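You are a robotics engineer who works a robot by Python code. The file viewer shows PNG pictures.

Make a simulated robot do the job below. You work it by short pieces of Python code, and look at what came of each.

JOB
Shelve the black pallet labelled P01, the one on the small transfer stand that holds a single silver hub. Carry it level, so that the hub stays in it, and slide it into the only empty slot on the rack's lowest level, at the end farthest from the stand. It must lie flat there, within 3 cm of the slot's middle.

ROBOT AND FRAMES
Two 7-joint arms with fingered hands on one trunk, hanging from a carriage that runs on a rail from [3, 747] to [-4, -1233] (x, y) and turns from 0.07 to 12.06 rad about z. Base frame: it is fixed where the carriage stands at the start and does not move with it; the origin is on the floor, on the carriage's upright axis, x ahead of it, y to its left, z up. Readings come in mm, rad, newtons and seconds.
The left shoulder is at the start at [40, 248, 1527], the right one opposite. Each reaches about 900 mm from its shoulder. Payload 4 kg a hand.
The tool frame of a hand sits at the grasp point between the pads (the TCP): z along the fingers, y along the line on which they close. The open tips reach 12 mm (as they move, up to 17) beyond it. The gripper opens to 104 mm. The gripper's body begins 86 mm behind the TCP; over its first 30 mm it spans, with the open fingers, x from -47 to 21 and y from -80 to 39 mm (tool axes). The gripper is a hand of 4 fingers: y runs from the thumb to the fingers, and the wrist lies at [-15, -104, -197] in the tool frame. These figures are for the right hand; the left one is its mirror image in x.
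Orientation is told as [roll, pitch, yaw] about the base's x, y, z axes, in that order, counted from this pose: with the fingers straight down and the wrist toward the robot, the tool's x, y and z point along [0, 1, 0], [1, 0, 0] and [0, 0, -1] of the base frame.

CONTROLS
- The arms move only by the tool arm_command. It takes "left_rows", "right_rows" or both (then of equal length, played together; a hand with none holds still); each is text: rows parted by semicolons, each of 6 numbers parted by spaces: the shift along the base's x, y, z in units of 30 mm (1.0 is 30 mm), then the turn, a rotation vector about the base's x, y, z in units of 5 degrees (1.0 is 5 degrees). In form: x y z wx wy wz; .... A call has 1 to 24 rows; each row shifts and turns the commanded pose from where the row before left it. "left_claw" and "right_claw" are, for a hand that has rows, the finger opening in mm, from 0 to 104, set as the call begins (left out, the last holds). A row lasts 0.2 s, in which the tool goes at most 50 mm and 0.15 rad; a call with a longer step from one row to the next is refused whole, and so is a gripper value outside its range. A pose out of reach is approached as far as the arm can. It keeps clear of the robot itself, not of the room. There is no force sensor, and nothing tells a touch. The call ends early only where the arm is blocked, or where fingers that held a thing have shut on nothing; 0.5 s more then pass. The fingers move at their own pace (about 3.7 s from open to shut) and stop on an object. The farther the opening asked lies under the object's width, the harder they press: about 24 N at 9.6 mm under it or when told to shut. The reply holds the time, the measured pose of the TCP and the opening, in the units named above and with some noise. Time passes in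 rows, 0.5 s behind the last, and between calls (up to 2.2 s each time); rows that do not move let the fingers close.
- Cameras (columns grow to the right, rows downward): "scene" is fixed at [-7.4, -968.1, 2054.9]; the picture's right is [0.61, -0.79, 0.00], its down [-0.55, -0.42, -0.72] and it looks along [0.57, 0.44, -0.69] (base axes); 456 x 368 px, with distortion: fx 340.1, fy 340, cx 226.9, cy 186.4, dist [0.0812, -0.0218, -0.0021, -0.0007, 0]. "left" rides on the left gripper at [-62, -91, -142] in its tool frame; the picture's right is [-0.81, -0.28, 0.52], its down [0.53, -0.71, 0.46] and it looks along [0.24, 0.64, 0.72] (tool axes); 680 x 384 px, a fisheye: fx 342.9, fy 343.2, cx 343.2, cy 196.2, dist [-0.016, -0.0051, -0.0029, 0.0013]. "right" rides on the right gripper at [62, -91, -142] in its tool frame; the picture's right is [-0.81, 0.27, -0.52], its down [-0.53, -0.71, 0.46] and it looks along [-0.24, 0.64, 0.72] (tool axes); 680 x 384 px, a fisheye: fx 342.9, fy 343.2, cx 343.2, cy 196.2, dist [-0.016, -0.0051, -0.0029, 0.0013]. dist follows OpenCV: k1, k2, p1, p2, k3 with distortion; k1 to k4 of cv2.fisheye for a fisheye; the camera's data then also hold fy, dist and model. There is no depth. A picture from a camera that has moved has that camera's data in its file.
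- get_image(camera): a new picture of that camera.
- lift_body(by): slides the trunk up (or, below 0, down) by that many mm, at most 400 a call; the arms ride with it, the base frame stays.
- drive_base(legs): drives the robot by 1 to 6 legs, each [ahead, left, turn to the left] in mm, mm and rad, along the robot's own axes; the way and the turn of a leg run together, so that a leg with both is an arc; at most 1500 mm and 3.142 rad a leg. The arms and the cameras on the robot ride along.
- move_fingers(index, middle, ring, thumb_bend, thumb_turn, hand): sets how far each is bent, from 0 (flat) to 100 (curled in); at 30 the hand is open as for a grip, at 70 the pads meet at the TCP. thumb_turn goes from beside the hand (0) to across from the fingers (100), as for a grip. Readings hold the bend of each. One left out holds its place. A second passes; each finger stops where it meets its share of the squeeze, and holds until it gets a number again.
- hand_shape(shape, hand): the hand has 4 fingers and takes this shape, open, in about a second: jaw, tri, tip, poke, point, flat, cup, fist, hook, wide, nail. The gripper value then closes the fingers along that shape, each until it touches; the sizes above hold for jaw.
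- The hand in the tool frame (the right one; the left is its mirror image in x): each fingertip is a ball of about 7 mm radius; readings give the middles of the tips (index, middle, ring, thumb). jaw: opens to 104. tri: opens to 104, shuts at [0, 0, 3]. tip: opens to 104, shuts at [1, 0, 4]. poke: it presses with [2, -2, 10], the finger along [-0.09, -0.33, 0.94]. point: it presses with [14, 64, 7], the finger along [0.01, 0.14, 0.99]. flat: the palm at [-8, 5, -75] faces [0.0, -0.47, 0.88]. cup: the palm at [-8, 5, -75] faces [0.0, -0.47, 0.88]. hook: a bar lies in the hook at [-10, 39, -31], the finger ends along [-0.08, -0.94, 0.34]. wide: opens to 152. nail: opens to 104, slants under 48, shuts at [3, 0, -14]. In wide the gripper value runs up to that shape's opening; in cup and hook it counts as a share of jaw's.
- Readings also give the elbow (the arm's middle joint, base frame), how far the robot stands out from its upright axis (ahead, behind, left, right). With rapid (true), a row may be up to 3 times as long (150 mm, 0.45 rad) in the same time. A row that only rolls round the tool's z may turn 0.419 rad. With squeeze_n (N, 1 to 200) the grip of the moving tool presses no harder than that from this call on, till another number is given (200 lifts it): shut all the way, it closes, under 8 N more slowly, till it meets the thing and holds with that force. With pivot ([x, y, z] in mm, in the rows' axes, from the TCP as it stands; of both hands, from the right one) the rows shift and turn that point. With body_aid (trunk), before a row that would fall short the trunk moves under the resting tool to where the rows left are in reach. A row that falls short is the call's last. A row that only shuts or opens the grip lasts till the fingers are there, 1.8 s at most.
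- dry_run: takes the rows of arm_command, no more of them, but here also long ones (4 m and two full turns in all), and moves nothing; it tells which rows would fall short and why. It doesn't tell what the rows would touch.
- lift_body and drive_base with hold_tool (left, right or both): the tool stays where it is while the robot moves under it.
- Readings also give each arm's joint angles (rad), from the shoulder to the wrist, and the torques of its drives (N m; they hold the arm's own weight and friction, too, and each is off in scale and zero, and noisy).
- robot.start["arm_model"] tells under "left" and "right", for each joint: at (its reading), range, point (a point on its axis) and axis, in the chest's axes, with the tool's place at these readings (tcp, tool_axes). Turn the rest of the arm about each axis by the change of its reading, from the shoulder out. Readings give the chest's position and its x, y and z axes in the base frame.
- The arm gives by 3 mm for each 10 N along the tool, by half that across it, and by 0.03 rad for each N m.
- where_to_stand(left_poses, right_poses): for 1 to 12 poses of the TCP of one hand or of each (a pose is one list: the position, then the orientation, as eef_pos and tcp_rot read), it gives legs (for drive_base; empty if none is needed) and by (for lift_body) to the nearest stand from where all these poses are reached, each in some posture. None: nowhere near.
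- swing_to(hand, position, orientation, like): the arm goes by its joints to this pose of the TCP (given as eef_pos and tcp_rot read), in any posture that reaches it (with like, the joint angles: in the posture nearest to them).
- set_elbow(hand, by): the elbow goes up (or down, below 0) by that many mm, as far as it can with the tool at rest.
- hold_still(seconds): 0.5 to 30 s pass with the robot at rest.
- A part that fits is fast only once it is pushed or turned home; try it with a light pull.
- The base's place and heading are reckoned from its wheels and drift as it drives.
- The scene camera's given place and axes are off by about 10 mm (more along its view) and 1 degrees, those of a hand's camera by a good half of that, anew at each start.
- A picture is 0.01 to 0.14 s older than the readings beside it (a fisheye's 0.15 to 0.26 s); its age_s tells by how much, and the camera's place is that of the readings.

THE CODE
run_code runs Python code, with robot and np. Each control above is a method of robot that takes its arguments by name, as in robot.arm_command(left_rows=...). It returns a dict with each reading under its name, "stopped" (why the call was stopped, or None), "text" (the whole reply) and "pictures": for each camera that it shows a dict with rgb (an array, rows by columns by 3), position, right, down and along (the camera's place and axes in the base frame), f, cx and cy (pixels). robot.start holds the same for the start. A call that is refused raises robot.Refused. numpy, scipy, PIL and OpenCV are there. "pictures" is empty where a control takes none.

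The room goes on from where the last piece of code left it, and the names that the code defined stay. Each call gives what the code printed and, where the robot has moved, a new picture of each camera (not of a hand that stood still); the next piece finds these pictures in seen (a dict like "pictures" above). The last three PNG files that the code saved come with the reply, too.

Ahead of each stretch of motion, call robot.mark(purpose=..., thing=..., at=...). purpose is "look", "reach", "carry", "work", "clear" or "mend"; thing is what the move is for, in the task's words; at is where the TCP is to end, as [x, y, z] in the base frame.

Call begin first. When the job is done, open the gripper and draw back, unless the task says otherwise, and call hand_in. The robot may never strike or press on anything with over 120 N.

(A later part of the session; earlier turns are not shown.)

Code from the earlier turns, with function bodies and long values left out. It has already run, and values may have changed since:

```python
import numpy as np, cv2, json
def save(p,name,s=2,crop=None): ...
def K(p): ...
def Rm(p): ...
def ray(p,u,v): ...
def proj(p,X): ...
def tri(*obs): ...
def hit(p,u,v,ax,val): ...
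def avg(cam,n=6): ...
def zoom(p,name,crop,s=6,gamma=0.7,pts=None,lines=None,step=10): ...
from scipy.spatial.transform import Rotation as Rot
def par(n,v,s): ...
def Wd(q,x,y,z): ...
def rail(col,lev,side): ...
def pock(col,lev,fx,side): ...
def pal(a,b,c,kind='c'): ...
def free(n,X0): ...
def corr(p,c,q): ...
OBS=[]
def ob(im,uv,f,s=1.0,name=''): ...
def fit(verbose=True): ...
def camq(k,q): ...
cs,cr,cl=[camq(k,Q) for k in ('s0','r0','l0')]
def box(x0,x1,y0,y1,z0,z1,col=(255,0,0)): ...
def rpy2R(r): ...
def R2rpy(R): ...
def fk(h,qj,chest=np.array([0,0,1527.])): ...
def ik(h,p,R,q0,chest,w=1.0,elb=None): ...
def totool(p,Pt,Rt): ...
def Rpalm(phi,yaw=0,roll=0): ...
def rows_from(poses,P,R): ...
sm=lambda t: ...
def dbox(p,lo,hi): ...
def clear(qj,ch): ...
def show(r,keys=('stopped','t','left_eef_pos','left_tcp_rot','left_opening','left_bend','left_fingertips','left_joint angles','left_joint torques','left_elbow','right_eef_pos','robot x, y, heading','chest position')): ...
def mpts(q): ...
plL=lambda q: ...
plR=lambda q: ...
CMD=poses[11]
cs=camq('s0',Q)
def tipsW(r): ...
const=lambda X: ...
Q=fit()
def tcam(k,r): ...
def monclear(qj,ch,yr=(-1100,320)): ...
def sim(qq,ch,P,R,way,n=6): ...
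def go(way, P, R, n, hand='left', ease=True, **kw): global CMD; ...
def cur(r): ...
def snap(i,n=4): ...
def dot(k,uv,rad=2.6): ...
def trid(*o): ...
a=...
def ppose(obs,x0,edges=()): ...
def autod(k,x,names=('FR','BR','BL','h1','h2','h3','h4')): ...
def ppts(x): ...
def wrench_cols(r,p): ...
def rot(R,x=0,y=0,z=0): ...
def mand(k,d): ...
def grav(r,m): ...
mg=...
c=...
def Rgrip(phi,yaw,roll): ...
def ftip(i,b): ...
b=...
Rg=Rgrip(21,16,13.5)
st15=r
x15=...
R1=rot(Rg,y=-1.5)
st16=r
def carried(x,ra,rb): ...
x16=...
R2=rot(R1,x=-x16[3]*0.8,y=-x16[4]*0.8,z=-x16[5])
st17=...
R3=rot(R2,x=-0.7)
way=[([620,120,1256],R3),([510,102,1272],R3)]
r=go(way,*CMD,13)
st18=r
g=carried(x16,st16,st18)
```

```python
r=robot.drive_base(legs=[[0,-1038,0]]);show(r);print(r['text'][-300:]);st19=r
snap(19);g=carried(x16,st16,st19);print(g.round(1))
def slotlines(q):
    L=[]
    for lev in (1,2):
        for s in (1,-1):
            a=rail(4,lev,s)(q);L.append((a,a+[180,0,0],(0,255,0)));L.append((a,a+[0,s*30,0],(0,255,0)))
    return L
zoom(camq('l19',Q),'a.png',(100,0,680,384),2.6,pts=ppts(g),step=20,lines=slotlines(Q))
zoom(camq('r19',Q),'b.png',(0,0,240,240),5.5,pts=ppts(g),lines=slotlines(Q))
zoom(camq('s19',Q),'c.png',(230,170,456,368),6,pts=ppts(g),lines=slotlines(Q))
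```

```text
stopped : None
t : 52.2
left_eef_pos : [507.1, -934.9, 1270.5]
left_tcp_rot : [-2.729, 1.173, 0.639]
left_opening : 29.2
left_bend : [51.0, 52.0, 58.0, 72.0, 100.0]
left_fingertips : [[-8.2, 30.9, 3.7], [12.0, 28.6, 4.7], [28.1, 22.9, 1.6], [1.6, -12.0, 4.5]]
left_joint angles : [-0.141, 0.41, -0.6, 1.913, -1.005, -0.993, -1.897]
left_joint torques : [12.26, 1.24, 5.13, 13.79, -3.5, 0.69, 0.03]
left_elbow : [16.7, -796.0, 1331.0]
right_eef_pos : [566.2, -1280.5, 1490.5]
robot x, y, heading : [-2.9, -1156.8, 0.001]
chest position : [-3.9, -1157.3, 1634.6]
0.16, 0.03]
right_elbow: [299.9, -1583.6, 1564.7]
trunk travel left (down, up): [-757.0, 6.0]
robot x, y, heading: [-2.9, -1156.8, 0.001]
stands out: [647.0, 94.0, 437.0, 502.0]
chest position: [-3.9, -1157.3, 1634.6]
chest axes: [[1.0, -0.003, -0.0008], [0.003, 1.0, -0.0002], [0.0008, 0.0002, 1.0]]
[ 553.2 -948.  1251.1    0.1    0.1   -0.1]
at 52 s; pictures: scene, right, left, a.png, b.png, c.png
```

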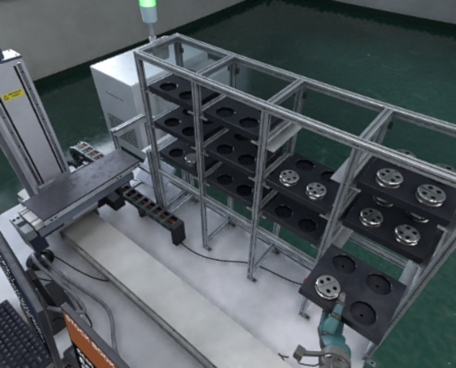

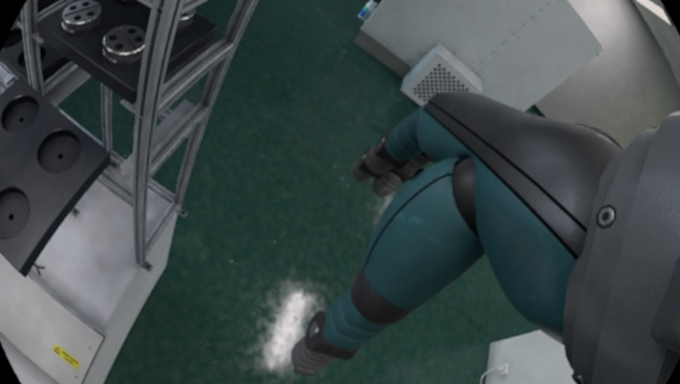

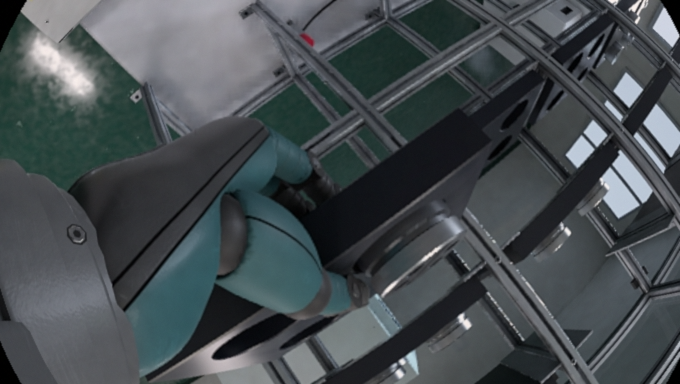

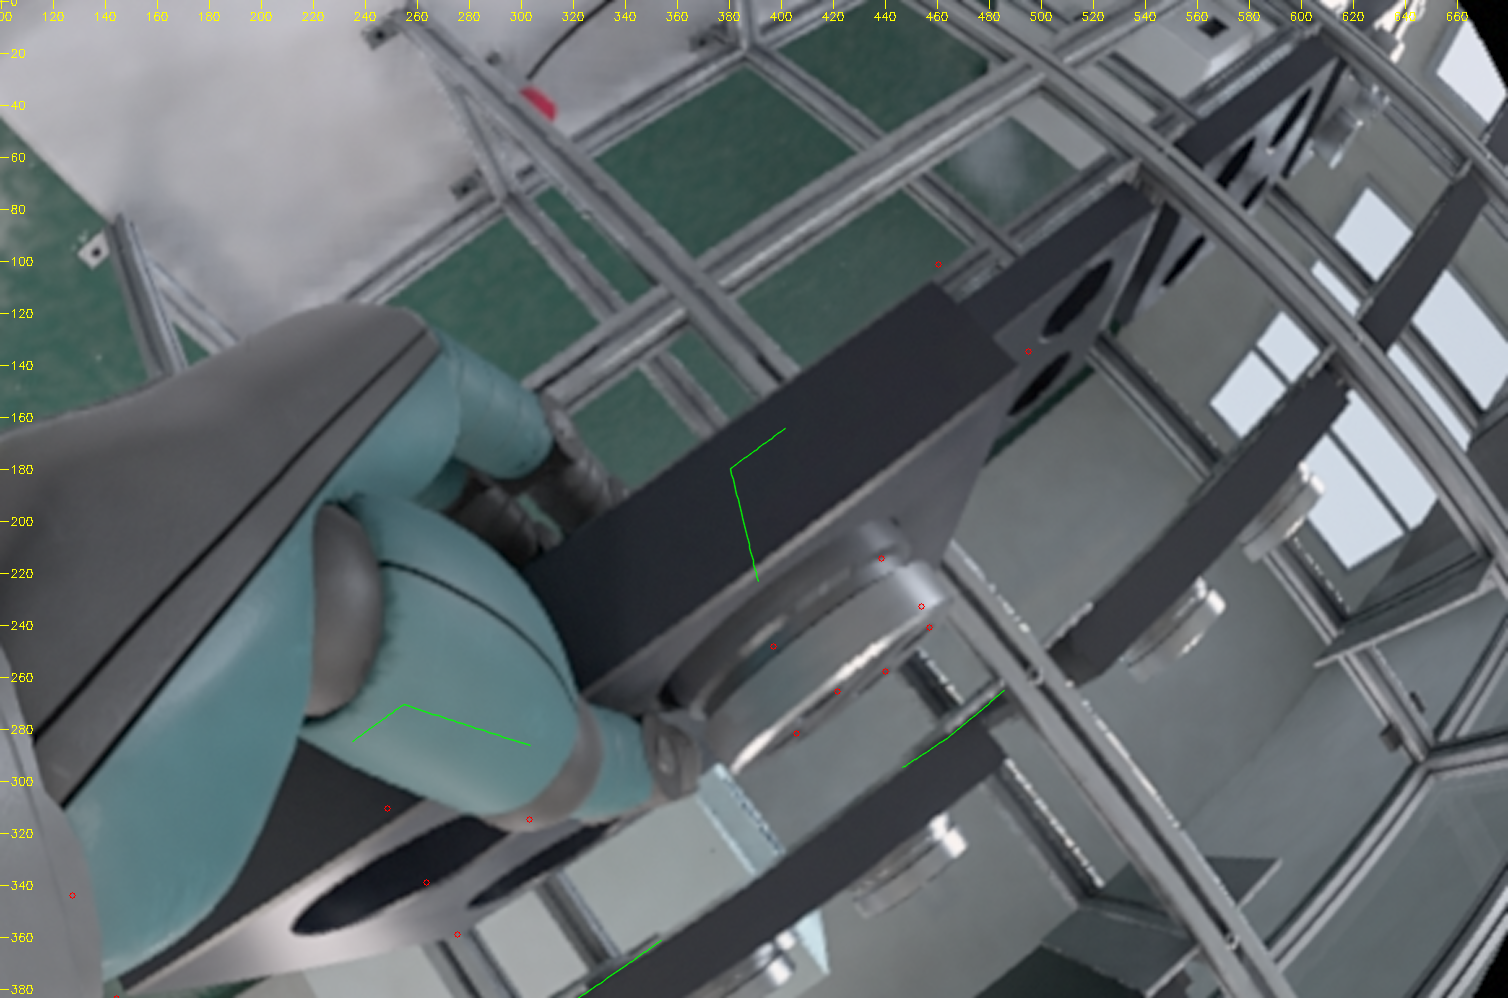

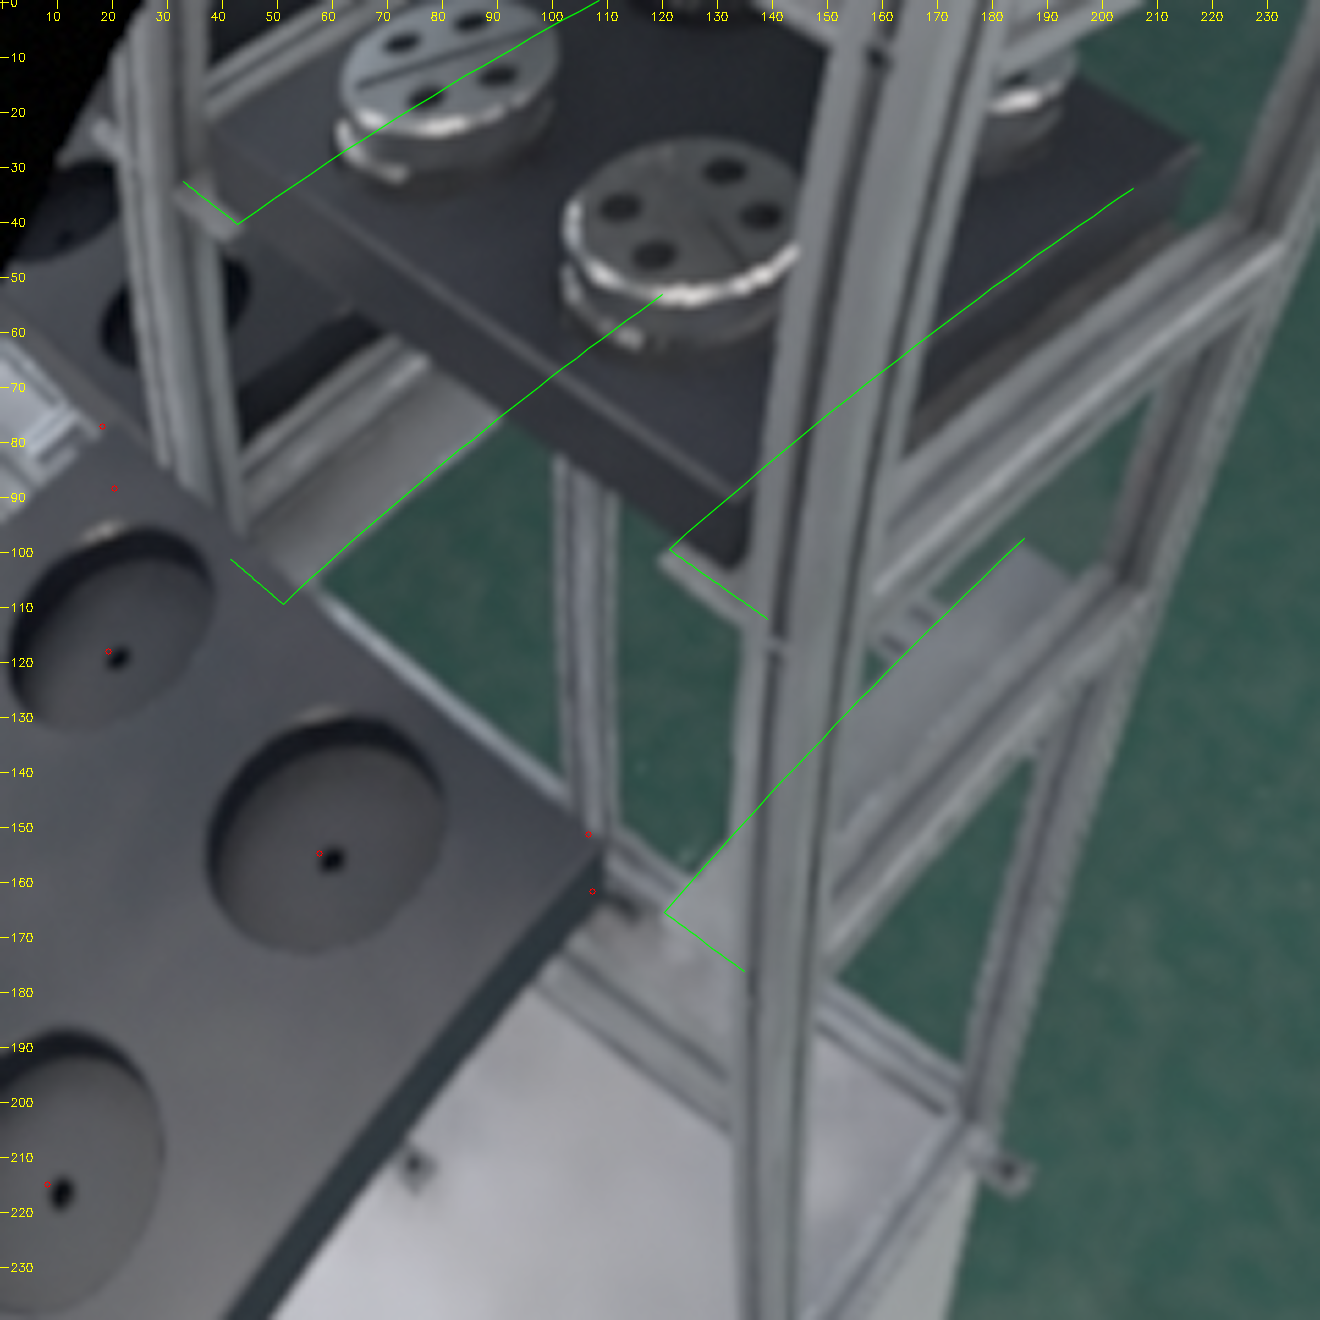

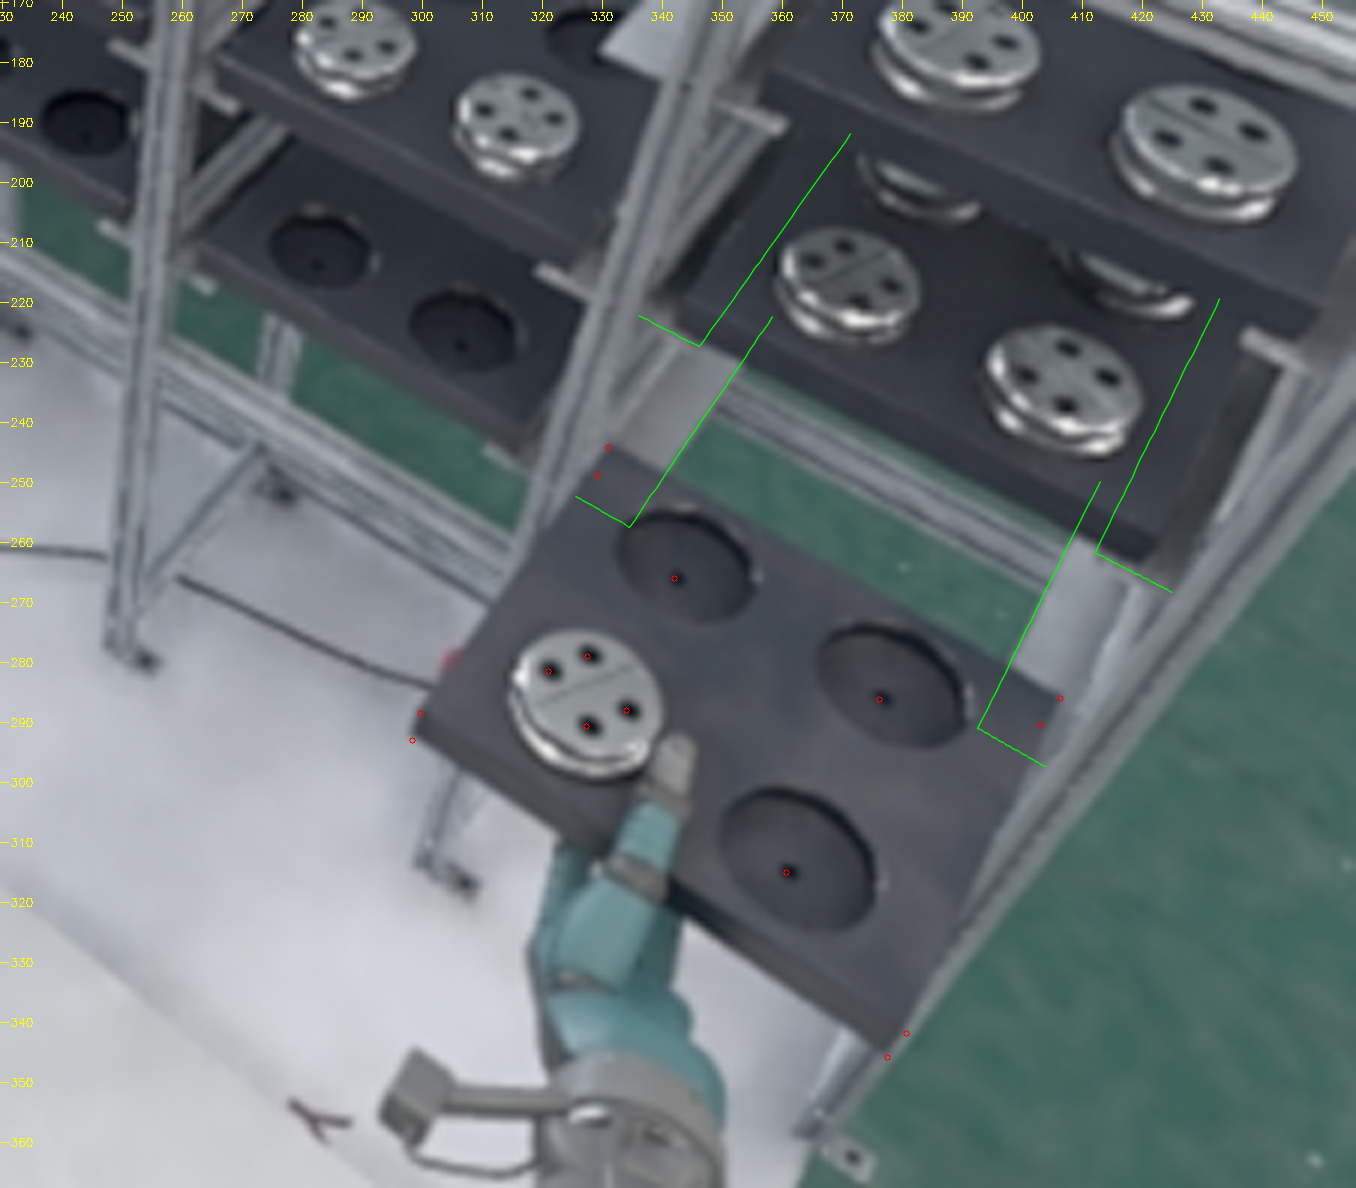

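```python
ob('r19',(120.5,165.5),rail(4,1,-1),1,'a');ob('r19',(120.5,99.5),rail(4,2,-1),1,'b');ob('r19',(43.5,40.5),rail(4,2,1),1.2,'c')
par('rl',180,30)
ob('r19',(185.5,98.5),lambda q:rail(4,1,-1)(q)+q['rl']*np.array([1,q['psi'],0]),1.2,'d')
f=free('b5',[690,-1100,755]);ob('r19',dot('r19',(183,212.5)),f,.8,'b5');ob('s19',dot('s19',(371.7,362.5)),f,.6,'b5');ob('l19',dot('l19',(136.5,96.5)),f,1.2,'b5')
f=free('b4',[690,-845,755]);ob('r19',dot('r19',(75,211.5)),f,.8,'b4');ob('s19',dot('s19',(307.5,317)),f,.7,'b4');ob('l19',dot('l19',(245,13)),f,1.2,'b4')
Q=fit()
a,b=rail(4,1,1)(Q),rail(4,1,-1)(Q);SL=(a+b)/2+Q['rl']/2*np.array([1,Q['psi'],0]);print('rails',a.round(1),b.round(1),'slot middle',SL.round(1),'neighbour pallets x',pock(4,1,0,0)(Q).round(1))
x19=ppose(mand('r19',dict(FR=(11,216.5),BR=(60,156),BL=(21,119.3)))+autod('s19',g+[0,-1,0,0,0,0])+[('r19','cBRt',(109.5,152.5),.7)],g)
c=camq('r19',Q);cs=camq('s0',Q);cl=camq('l19',Q)
print('crossbar',[hit(c,u,v,0,x) for u,v,x in [(103,170,700),(132,193,700),(132,205,680)]],[hit(cs,u,v,0,x) for u,v,x in [(350,281,700)]],[hit(cl,u,v,0,x) for u,v,x in [(340,143,700),(420,88,700)]])
print('posts',[hit(c,u,v,0,x) for u,v,x in [(134,130,680),(151,130,680),(23,50,680),(34,50,680)]],'side bar',[hit(c,u,v,2,1172) for u,v in [(195,106),(155,150),(79,68),(47,95)]])
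print('upper pallet corners',[hit(c,u,v,2,Q['z1']+Q['dz']+Q['T']) for u,v in [(134,91),(218,26),(37,22.5)]])
```

```text
Traceback (most recent call last):
  File "code47", line 5, in <module>
    f=free('b5',[690,-1100,755]);ob('r19',dot('r19',(183,212.5)),f,.8,'b5');ob('s19',dot('s19',(371.7,362.5)),f,.6,'b5');ob('l19',dot('l19',(136.5,96.5)),f,1.2,'b5')
                                                                                     ~~~^^^^^^^^^^^^^^^^^^^^^
  File "code37", line 6, in dot
    a=g[yy,xx];w=np.maximum(np.percentile(a[m],70)-a,0)*m;u,v=(w*xx).sum()/w.sum(),(w*yy).sum()/w.sum()
      ~^^^^^^^
IndexError: index 368 is out of bounds for axis 0 with size 368
at 52 s; pictures: none, as the robot has not moved
```

```python
ob('s19',(371.7,362.5),f,.6,'b5');ob('l19',dot('l19',(136.5,96.5)),f,1.2,'b5')
f=free('b4',[690,-845,755]);ob('r19',dot('r19',(75,211.5)),f,.8,'b4');ob('s19',dot('s19',(307.5,317)),f,.7,'b4');ob('l19',dot('l19',(245,13)),f,1.2,'b4')
Q=fit()
a,b=rail(4,1,1)(Q),rail(4,1,-1)(Q);SL=(a+b)/2+Q['rl']/2*np.array([1,Q['psi'],0]);print('rails',a.round(1),b.round(1),'slot middle',SL.round(1),'neighbour pallets x',pock(4,1,0,0)(Q).round(1))
x19=ppose(mand('r19',dict(FR=(11,216.5),BR=(60,156),BL=(21,119.3)))+autod('s19',g+[0,-1,0,0,0,0])+[('r19','cBRt',(109.5,152.5),.7)],g)
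c=camq('r19',Q);cs=camq('s0',Q);cl=camq('l19',Q)
print('crossbar',[hit(c,u,v,0,x) for u,v,x in [(103,170,700),(132,193,700),(132,205,680)]],[hit(cs,u,v,0,x) for u,v,x in [(350,281,700)]],[hit(cl,u,v,0,x) for u,v,x in [(340,143,700),(420,88,700)]])
print('posts',[hit(c,u,v,0,x) for u,v,x in [(134,130,680),(151,130,680),(23,50,680),(34,50,680)]],'side bar',[hit(c,u,v,2,1172) for u,v in [(195,106),(155,150),(79,68),(47,95)]])
print('upper pallet corners',[hit(c,u,v,2,Q['z1']+Q['dz']+Q['T']) for u,v in [(134,91),(218,26),(37,22.5)]])
```

```text
scener0=0.001393±0.0034; scenet0=5.1±4.2; scener1=-0.001317±0.0033; scenet1=1.5±4.1; scener2=-0.01922±0.0024; scenet2=-6.7±2.8; rightr0=-0.006085±0.0029; rightt0=1.6±1.1; rightr1=-0.007851±0.0033; rightt1=4.3±1.0; rightr2=-0.005002±0.0018; rightt2=-0.9042±1.7; leftr0=0.01277±0.0033; leftt0=-1.3±0.9; leftr1=-0.01028±0.0031; leftt1=-2.2±0.9; leftr2=-0.005375±0.0028; leftt2=2.0±1.4; psi=-0.007037±0.0014; xr=691.1±1.7; yc=-182.3±0.8; pitch=255.7±0.5; g=87.0±0.4; z1=1173.2±1.9; dz=144.6±0.8; W=203.0±0.9; D=175.9±1.7; T=22.7±0.6; px=97.9±1.3; py=91.6±1.0; X=780.2±1.4; Y=111.6±0.6; Z=1172.7±0.7; yaw=-0.004235±0.0049; xp=783.0±2.1; ztab=750.0±200.0; ztop=1560.0±200.0; plx=668.5±1.5; plz=1100.4±1.1; ply0=40.7±0.7; ply1=181.1±0.8; plx0=228.4±1.5; ch0=666.0±2.8; ch1=-203.4±2.0; ch2=876.4±3.9; ci0=607.1±2.6; ci1=-203.7±2.0; ci2=874.4±3.9; cj0=607.5±2.9; cj1=-204.5±2.3; cj2=755.0±4.9; bm0=687.1±3.4; bm1=-333.7±3.0; bm2=760.6±5.2; hub0=731.4±1.6; hub1=157.9±0.8; hub2=1193.3±1.1; pst0=686.6±1.9; pst1=238.5±0.9; pst2=1164.8±1.0; rl=176.3±3.0; b50=828.6±8.9; b51=-1152.2±3.3; b52=538.4±17.0; b40=686.1±4.2; b41=-844.9±2.3; b42=755.2±7.8
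rms 3.745632100099234
r0 c(1, -1, 0) [257.  94.] [ 0.8 -3.3]
l0 plL [282.  64.] [-1.7  1.5]
r1 ra [182.5 163.5] [-1.8 -2.8]
l3 plL [331.5  74.5] [-2.5 -1. ]
r19 b5 [183.2017065  211.27466606] [-0.5 45.8]
s19 b5 [371.7 362.5] [ 9.2 -0.8]
l19 b5 [136.66717445  96.65966872] [ 5.1 -2.7]
rails [ 685.  -862.4 1173.2] [  683.8 -1036.3  1173.2] slot middle [ 772.6 -950.  1173.2] neighbour pallets x [ 776.3 -950.  1195.9]
pose [ 554.6 -951.3 1250.    -0.2   -0.3   -0.4] sd [0.2 0.3 0.4 0.3 0.3 0.2] rms 0.78
crossbar [array([ 700. , -976.2, 1076.9]), array([  700. , -1047.3,  1071.6]), array([  680. , -1062.2,  1075.8])] [array([ 700. , -928.9, 1089.4])] [array([ 700., -867., 1095.]), array([ 700. , -736.3, 1095. ])]
posts [array([  680. , -1063. ,  1285.7]), array([  680. , -1088.8,  1307.3]), array([ 680. , -801.8, 1274. ]), array([ 680. , -841.6, 1293.6])] side bar [array([  858.7, -1061. ,  1172. ]), array([  740.3, -1062.7,  1172. ]), array([ 783.3, -829. , 1172. ]), array([ 701.1, -829.6, 1172. ])]
upper pallet corners [array([  687.2, -1052.2,  1340.5]), array([  864.5, -1050.8,  1340.5]), array([ 686.5, -846.1, 1340.5])]
at 52 s; pictures: none, as the robot has not moved
```

```python
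OBS[:]=[o for o in OBS if not(o[0]=='r19' and o[4]=='b5')];Q=fit(False)
a,b=rail(4,1,1)(Q),rail(4,1,-1)(Q);SL=(a+b)/2+Q['rl']/2*np.array([1,Q['psi'],0]);print(SL.round(1),pock(4,1,0,0)(Q).round(1))
x19=ppose(mand('r19',dict(FR=(11,216.5),BR=(60,156),BL=(21,119.3)))+autod('s19',x19)+[('r19','cBRt',(109.5,152.5),.7)],x19)
P19,R19=cur(st19)
d=np.array([775,SL[1],SL[2]+8])-x19[:3];print('shift',d.round(1))
way=[(P19+[48,d[1],d[2]+16],R19),(P19+[110,d[1],d[2]+1],R19),(P19+d,R19)]
qq=np.array(st19['left_joint angles']);ch=np.array(st19['chest position']);mc=[]
pp=[P19]+[w[0] for w in way]
for i in range(3):
    for t in np.linspace(0,1,6)[1:]:
        qq,e=ik('left',pp[i]+(pp[i+1]-pp[i])*t,R19,qq,ch);mc.append(monclear(qq,ch,(-1300,320)))
print(mc,qq.round(2),e)
assert min(mc)>30
robot.mark(purpose='carry',thing='black pallet P01, into the empty lowest slot',at=(P19+d-[0,0,8]).round(1).tolist())
r=go(way,P19,R19,16);show(r);print((r['left_joint torques']-grav(r,mg)).round(2));st20=r
snap(20);g=carried(x19,st19,st20);print(g.round(1))
zoom(camq('l20',Q),'a.png',(220,20,620,340),3.6,pts=ppts(g),step=20,lines=slotlines(Q)[:2])
zoom(camq('r20',Q),'b.png',(0,0,240,240),5.5,pts=ppts(g))
zoom(camq('s20',Q),'c.png',(280,190,456,340),8,pts=ppts(g))
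```

```text
[ 774.1 -948.8 1171.8] [ 777.4 -948.8 1194.5]
pose [ 555.4 -949.9 1248.4    0.2    0.1   -0.3] sd [0.2 0.3 0.4 0.3 0.3 0.2] rms 1.41
shift [219.6   1.1 -68.6]
[67, 62, 58, 55, 52, 53, 54, 56, 58, 61, 69, 78, 90, 105, 125] [ 0.5   0.11 -0.63  0.87 -1.13 -0.67 -1.57] 0.00252738542094924
stopped : None
t : 56.4
left_eef_pos : [725.9, -933.7, 1202.5]
left_tcp_rot : [-2.728, 1.173, 0.639]
left_opening : 29.1
left_bend : [51.0, 52.0, 57.0, 72.0, 100.0]
left_fingertips : [[-8.2, 30.9, 3.7], [12.0, 28.6, 4.7], [27.9, 24.2, 0.9], [1.6, -12.0, 4.5]]
left_joint angles : [0.497, 0.119, -0.625, 0.876, -1.133, -0.674, -1.571]
left_joint torques : [24.33, -0.93, 3.53, 12.46, -2.56, -0.66, 0.05]
left_elbow : [213.0, -888.3, 1361.7]
right_eef_pos : [566.1, -1280.8, 1490.4]
robot x, y, heading : [-2.9, -1157.1, 0.001]
chest position : [-4.0, -1157.6, 1634.7]
[ 8.06 -0.04  0.95  5.63 -1.85 -0.48  0.15]
[ 774.2 -948.7 1180.4    0.2    0.1   -0.4]
at 56 s; pictures: scene, left, a.png, b.png, c.png
```

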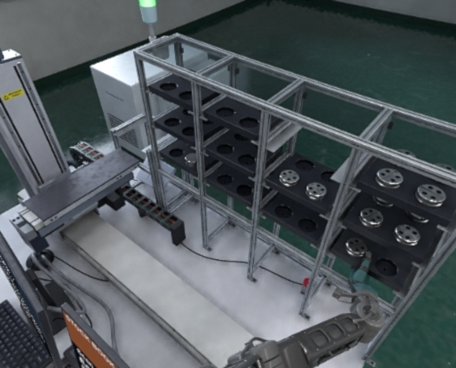

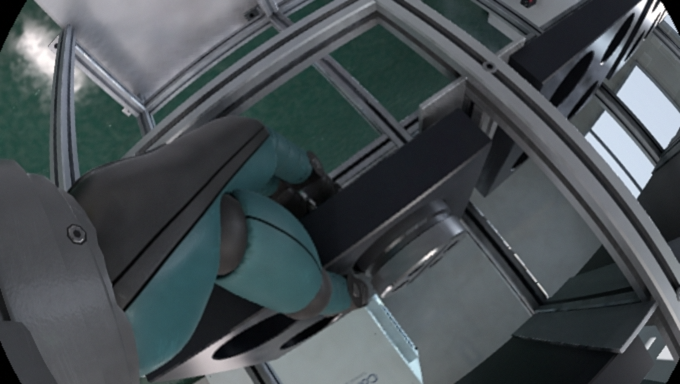

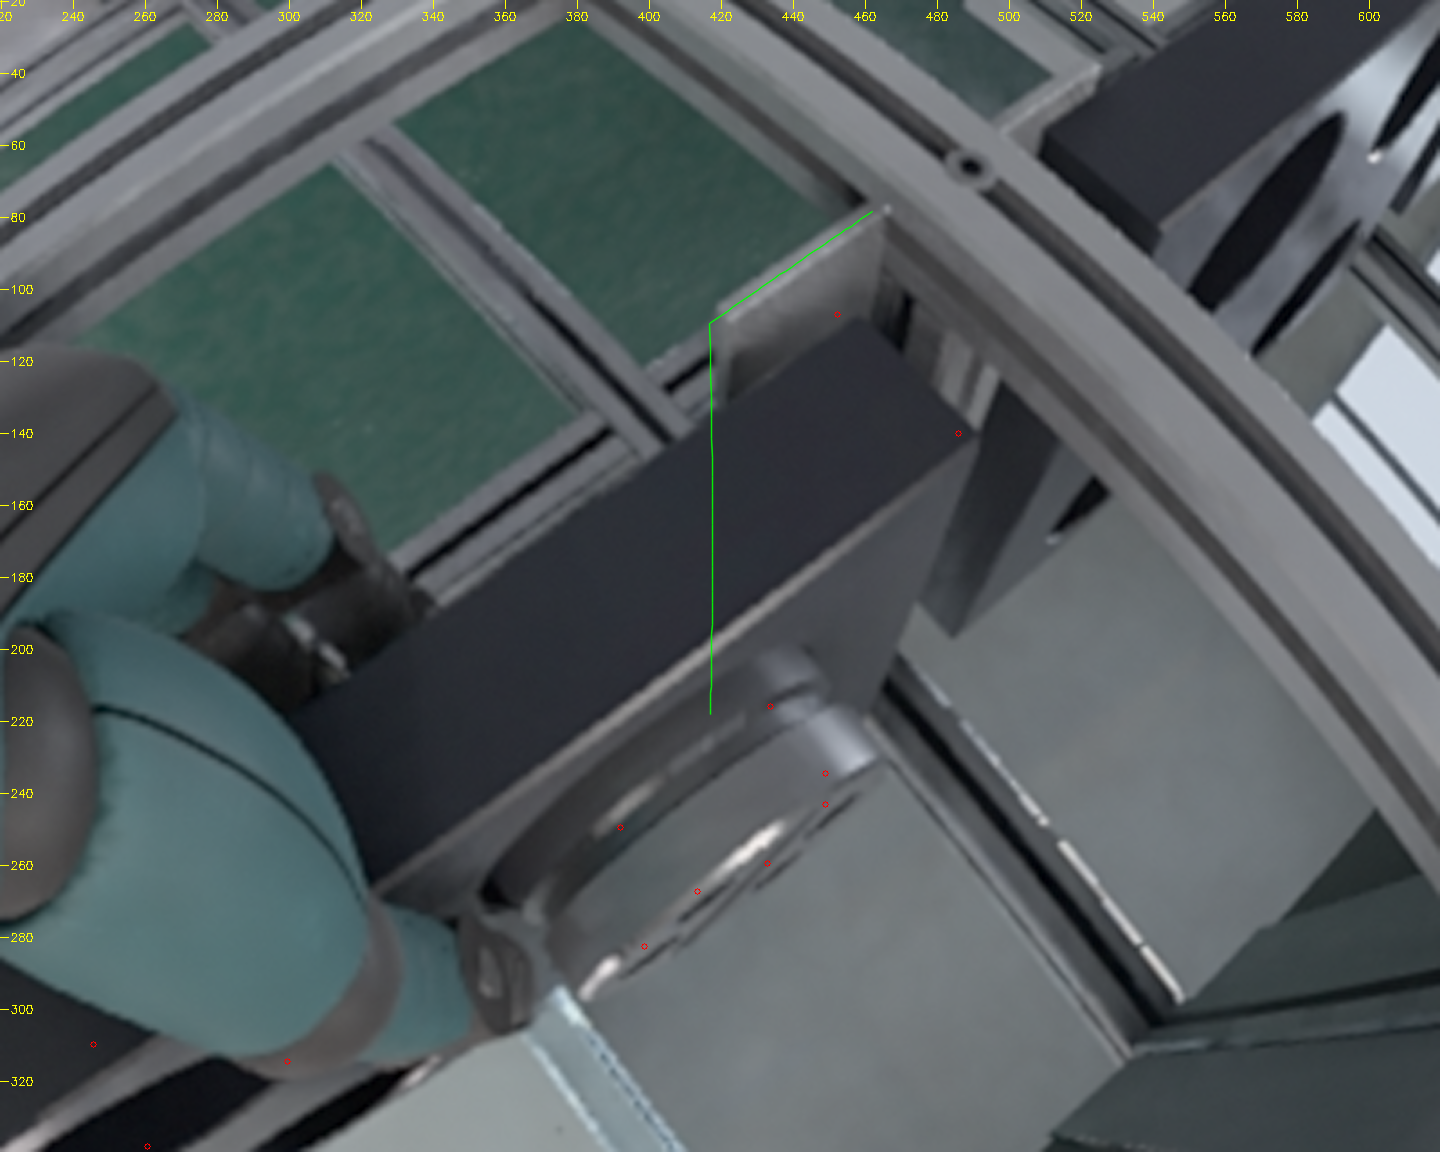

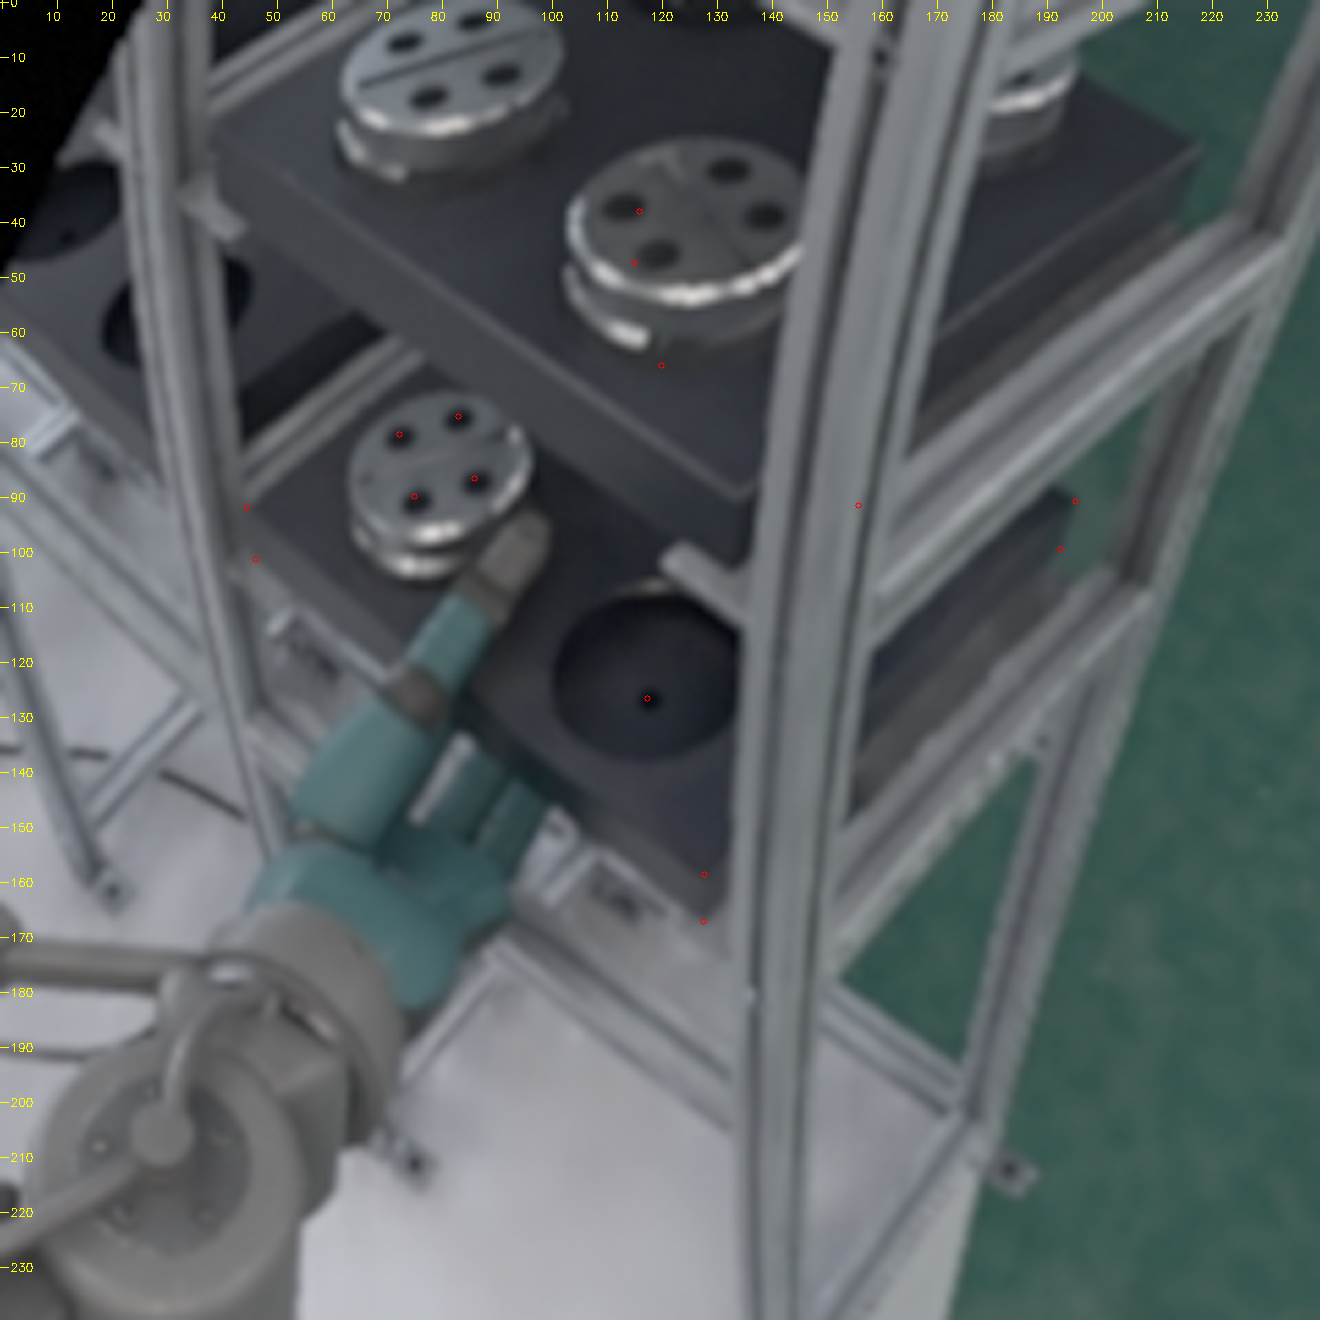

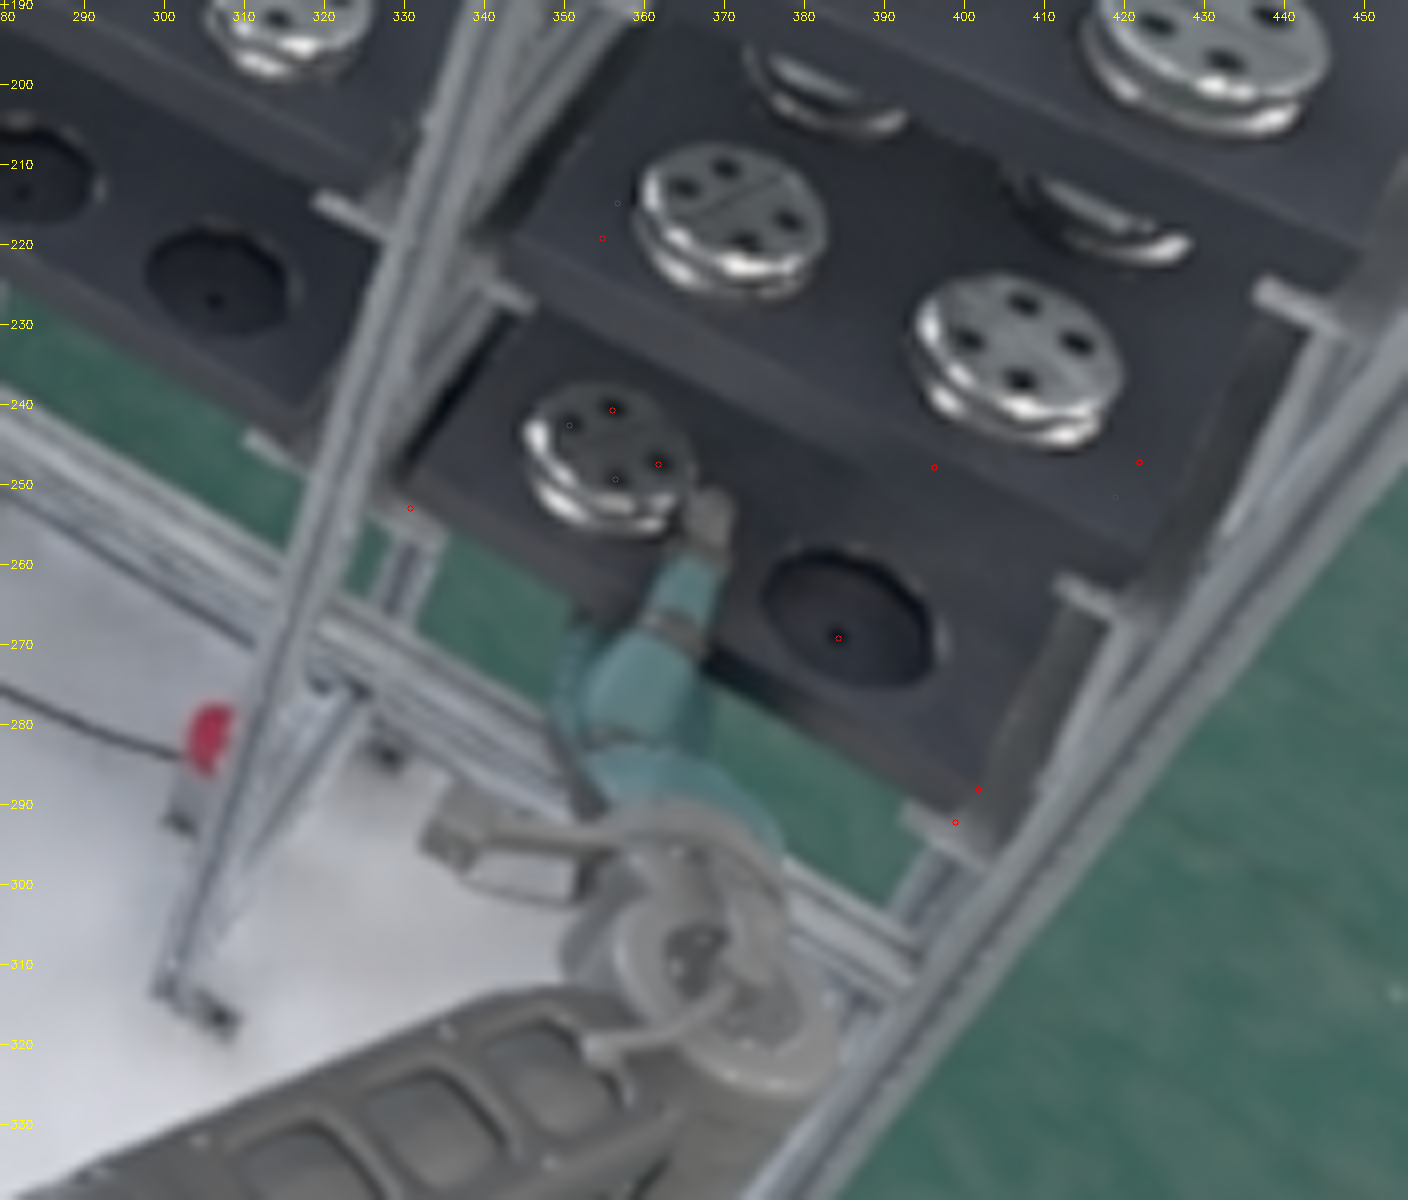

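```python
r=go([(CMD[0]+[1,0,-7.5],CMD[1])],*CMD,4);show(r,('stopped','left_eef_pos','left_fingertips'));print((r['left_joint torques']-grav(r,mg)).round(2))
robot.mark(purpose='clear',thing='black pallet P01, lying in the slot',at=[560,-955,1235])
r=robot.move_fingers(index=35,middle=37,ring=41,hand='left');show(r,('stopped','left_eef_pos','left_bend','left_fingertips'));print((r['left_joint torques']-grav(r,mg)).round(2));st21=r
print(tipsW(r).round(1))
snap(21);g=np.r_[775,-948.8,1172,0,0,-0.4]
zoom(camq('l21',Q),'a.png',(220,20,620,340),3.6,step=20)
zoom(camq('s21',Q),'c.png',(280,190,456,340),8,pts=ppts(g))
```

```text
stopped : None
left_eef_pos : [727.9, -934.6, 1195.9]
left_fingertips : [[-8.2, 30.9, 3.7], [12.0, 28.6, 4.7], [28.1, 23.3, 0.3], [0.8, -12.3, 4.2]]
[ 7.81 -0.03  0.68  5.62 -1.89 -0.53  0.14]
stopped : None
left_eef_pos : [728.2, -934.2, 1195.9]
left_bend : [35.0, 37.0, 40.0, 71.0, 100.0]
left_fingertips : [[-5.8, 52.6, 4.5], [10.9, 50.2, 4.3], [28.0, 46.3, 0.9], [0.3, -13.1, 5.2]]
[-1.19 -0.21 -0.23 -0.35  0.12  0.07 -0.02]
[[ 747.3 -915.7 1149.9]
 [ 750.4 -932.3 1149.4]
 [ 750.3 -950.1 1149.1]
 [ 729.  -936.6 1209.8]]
at 59 s; pictures: scene, left, a.png, c.png
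```

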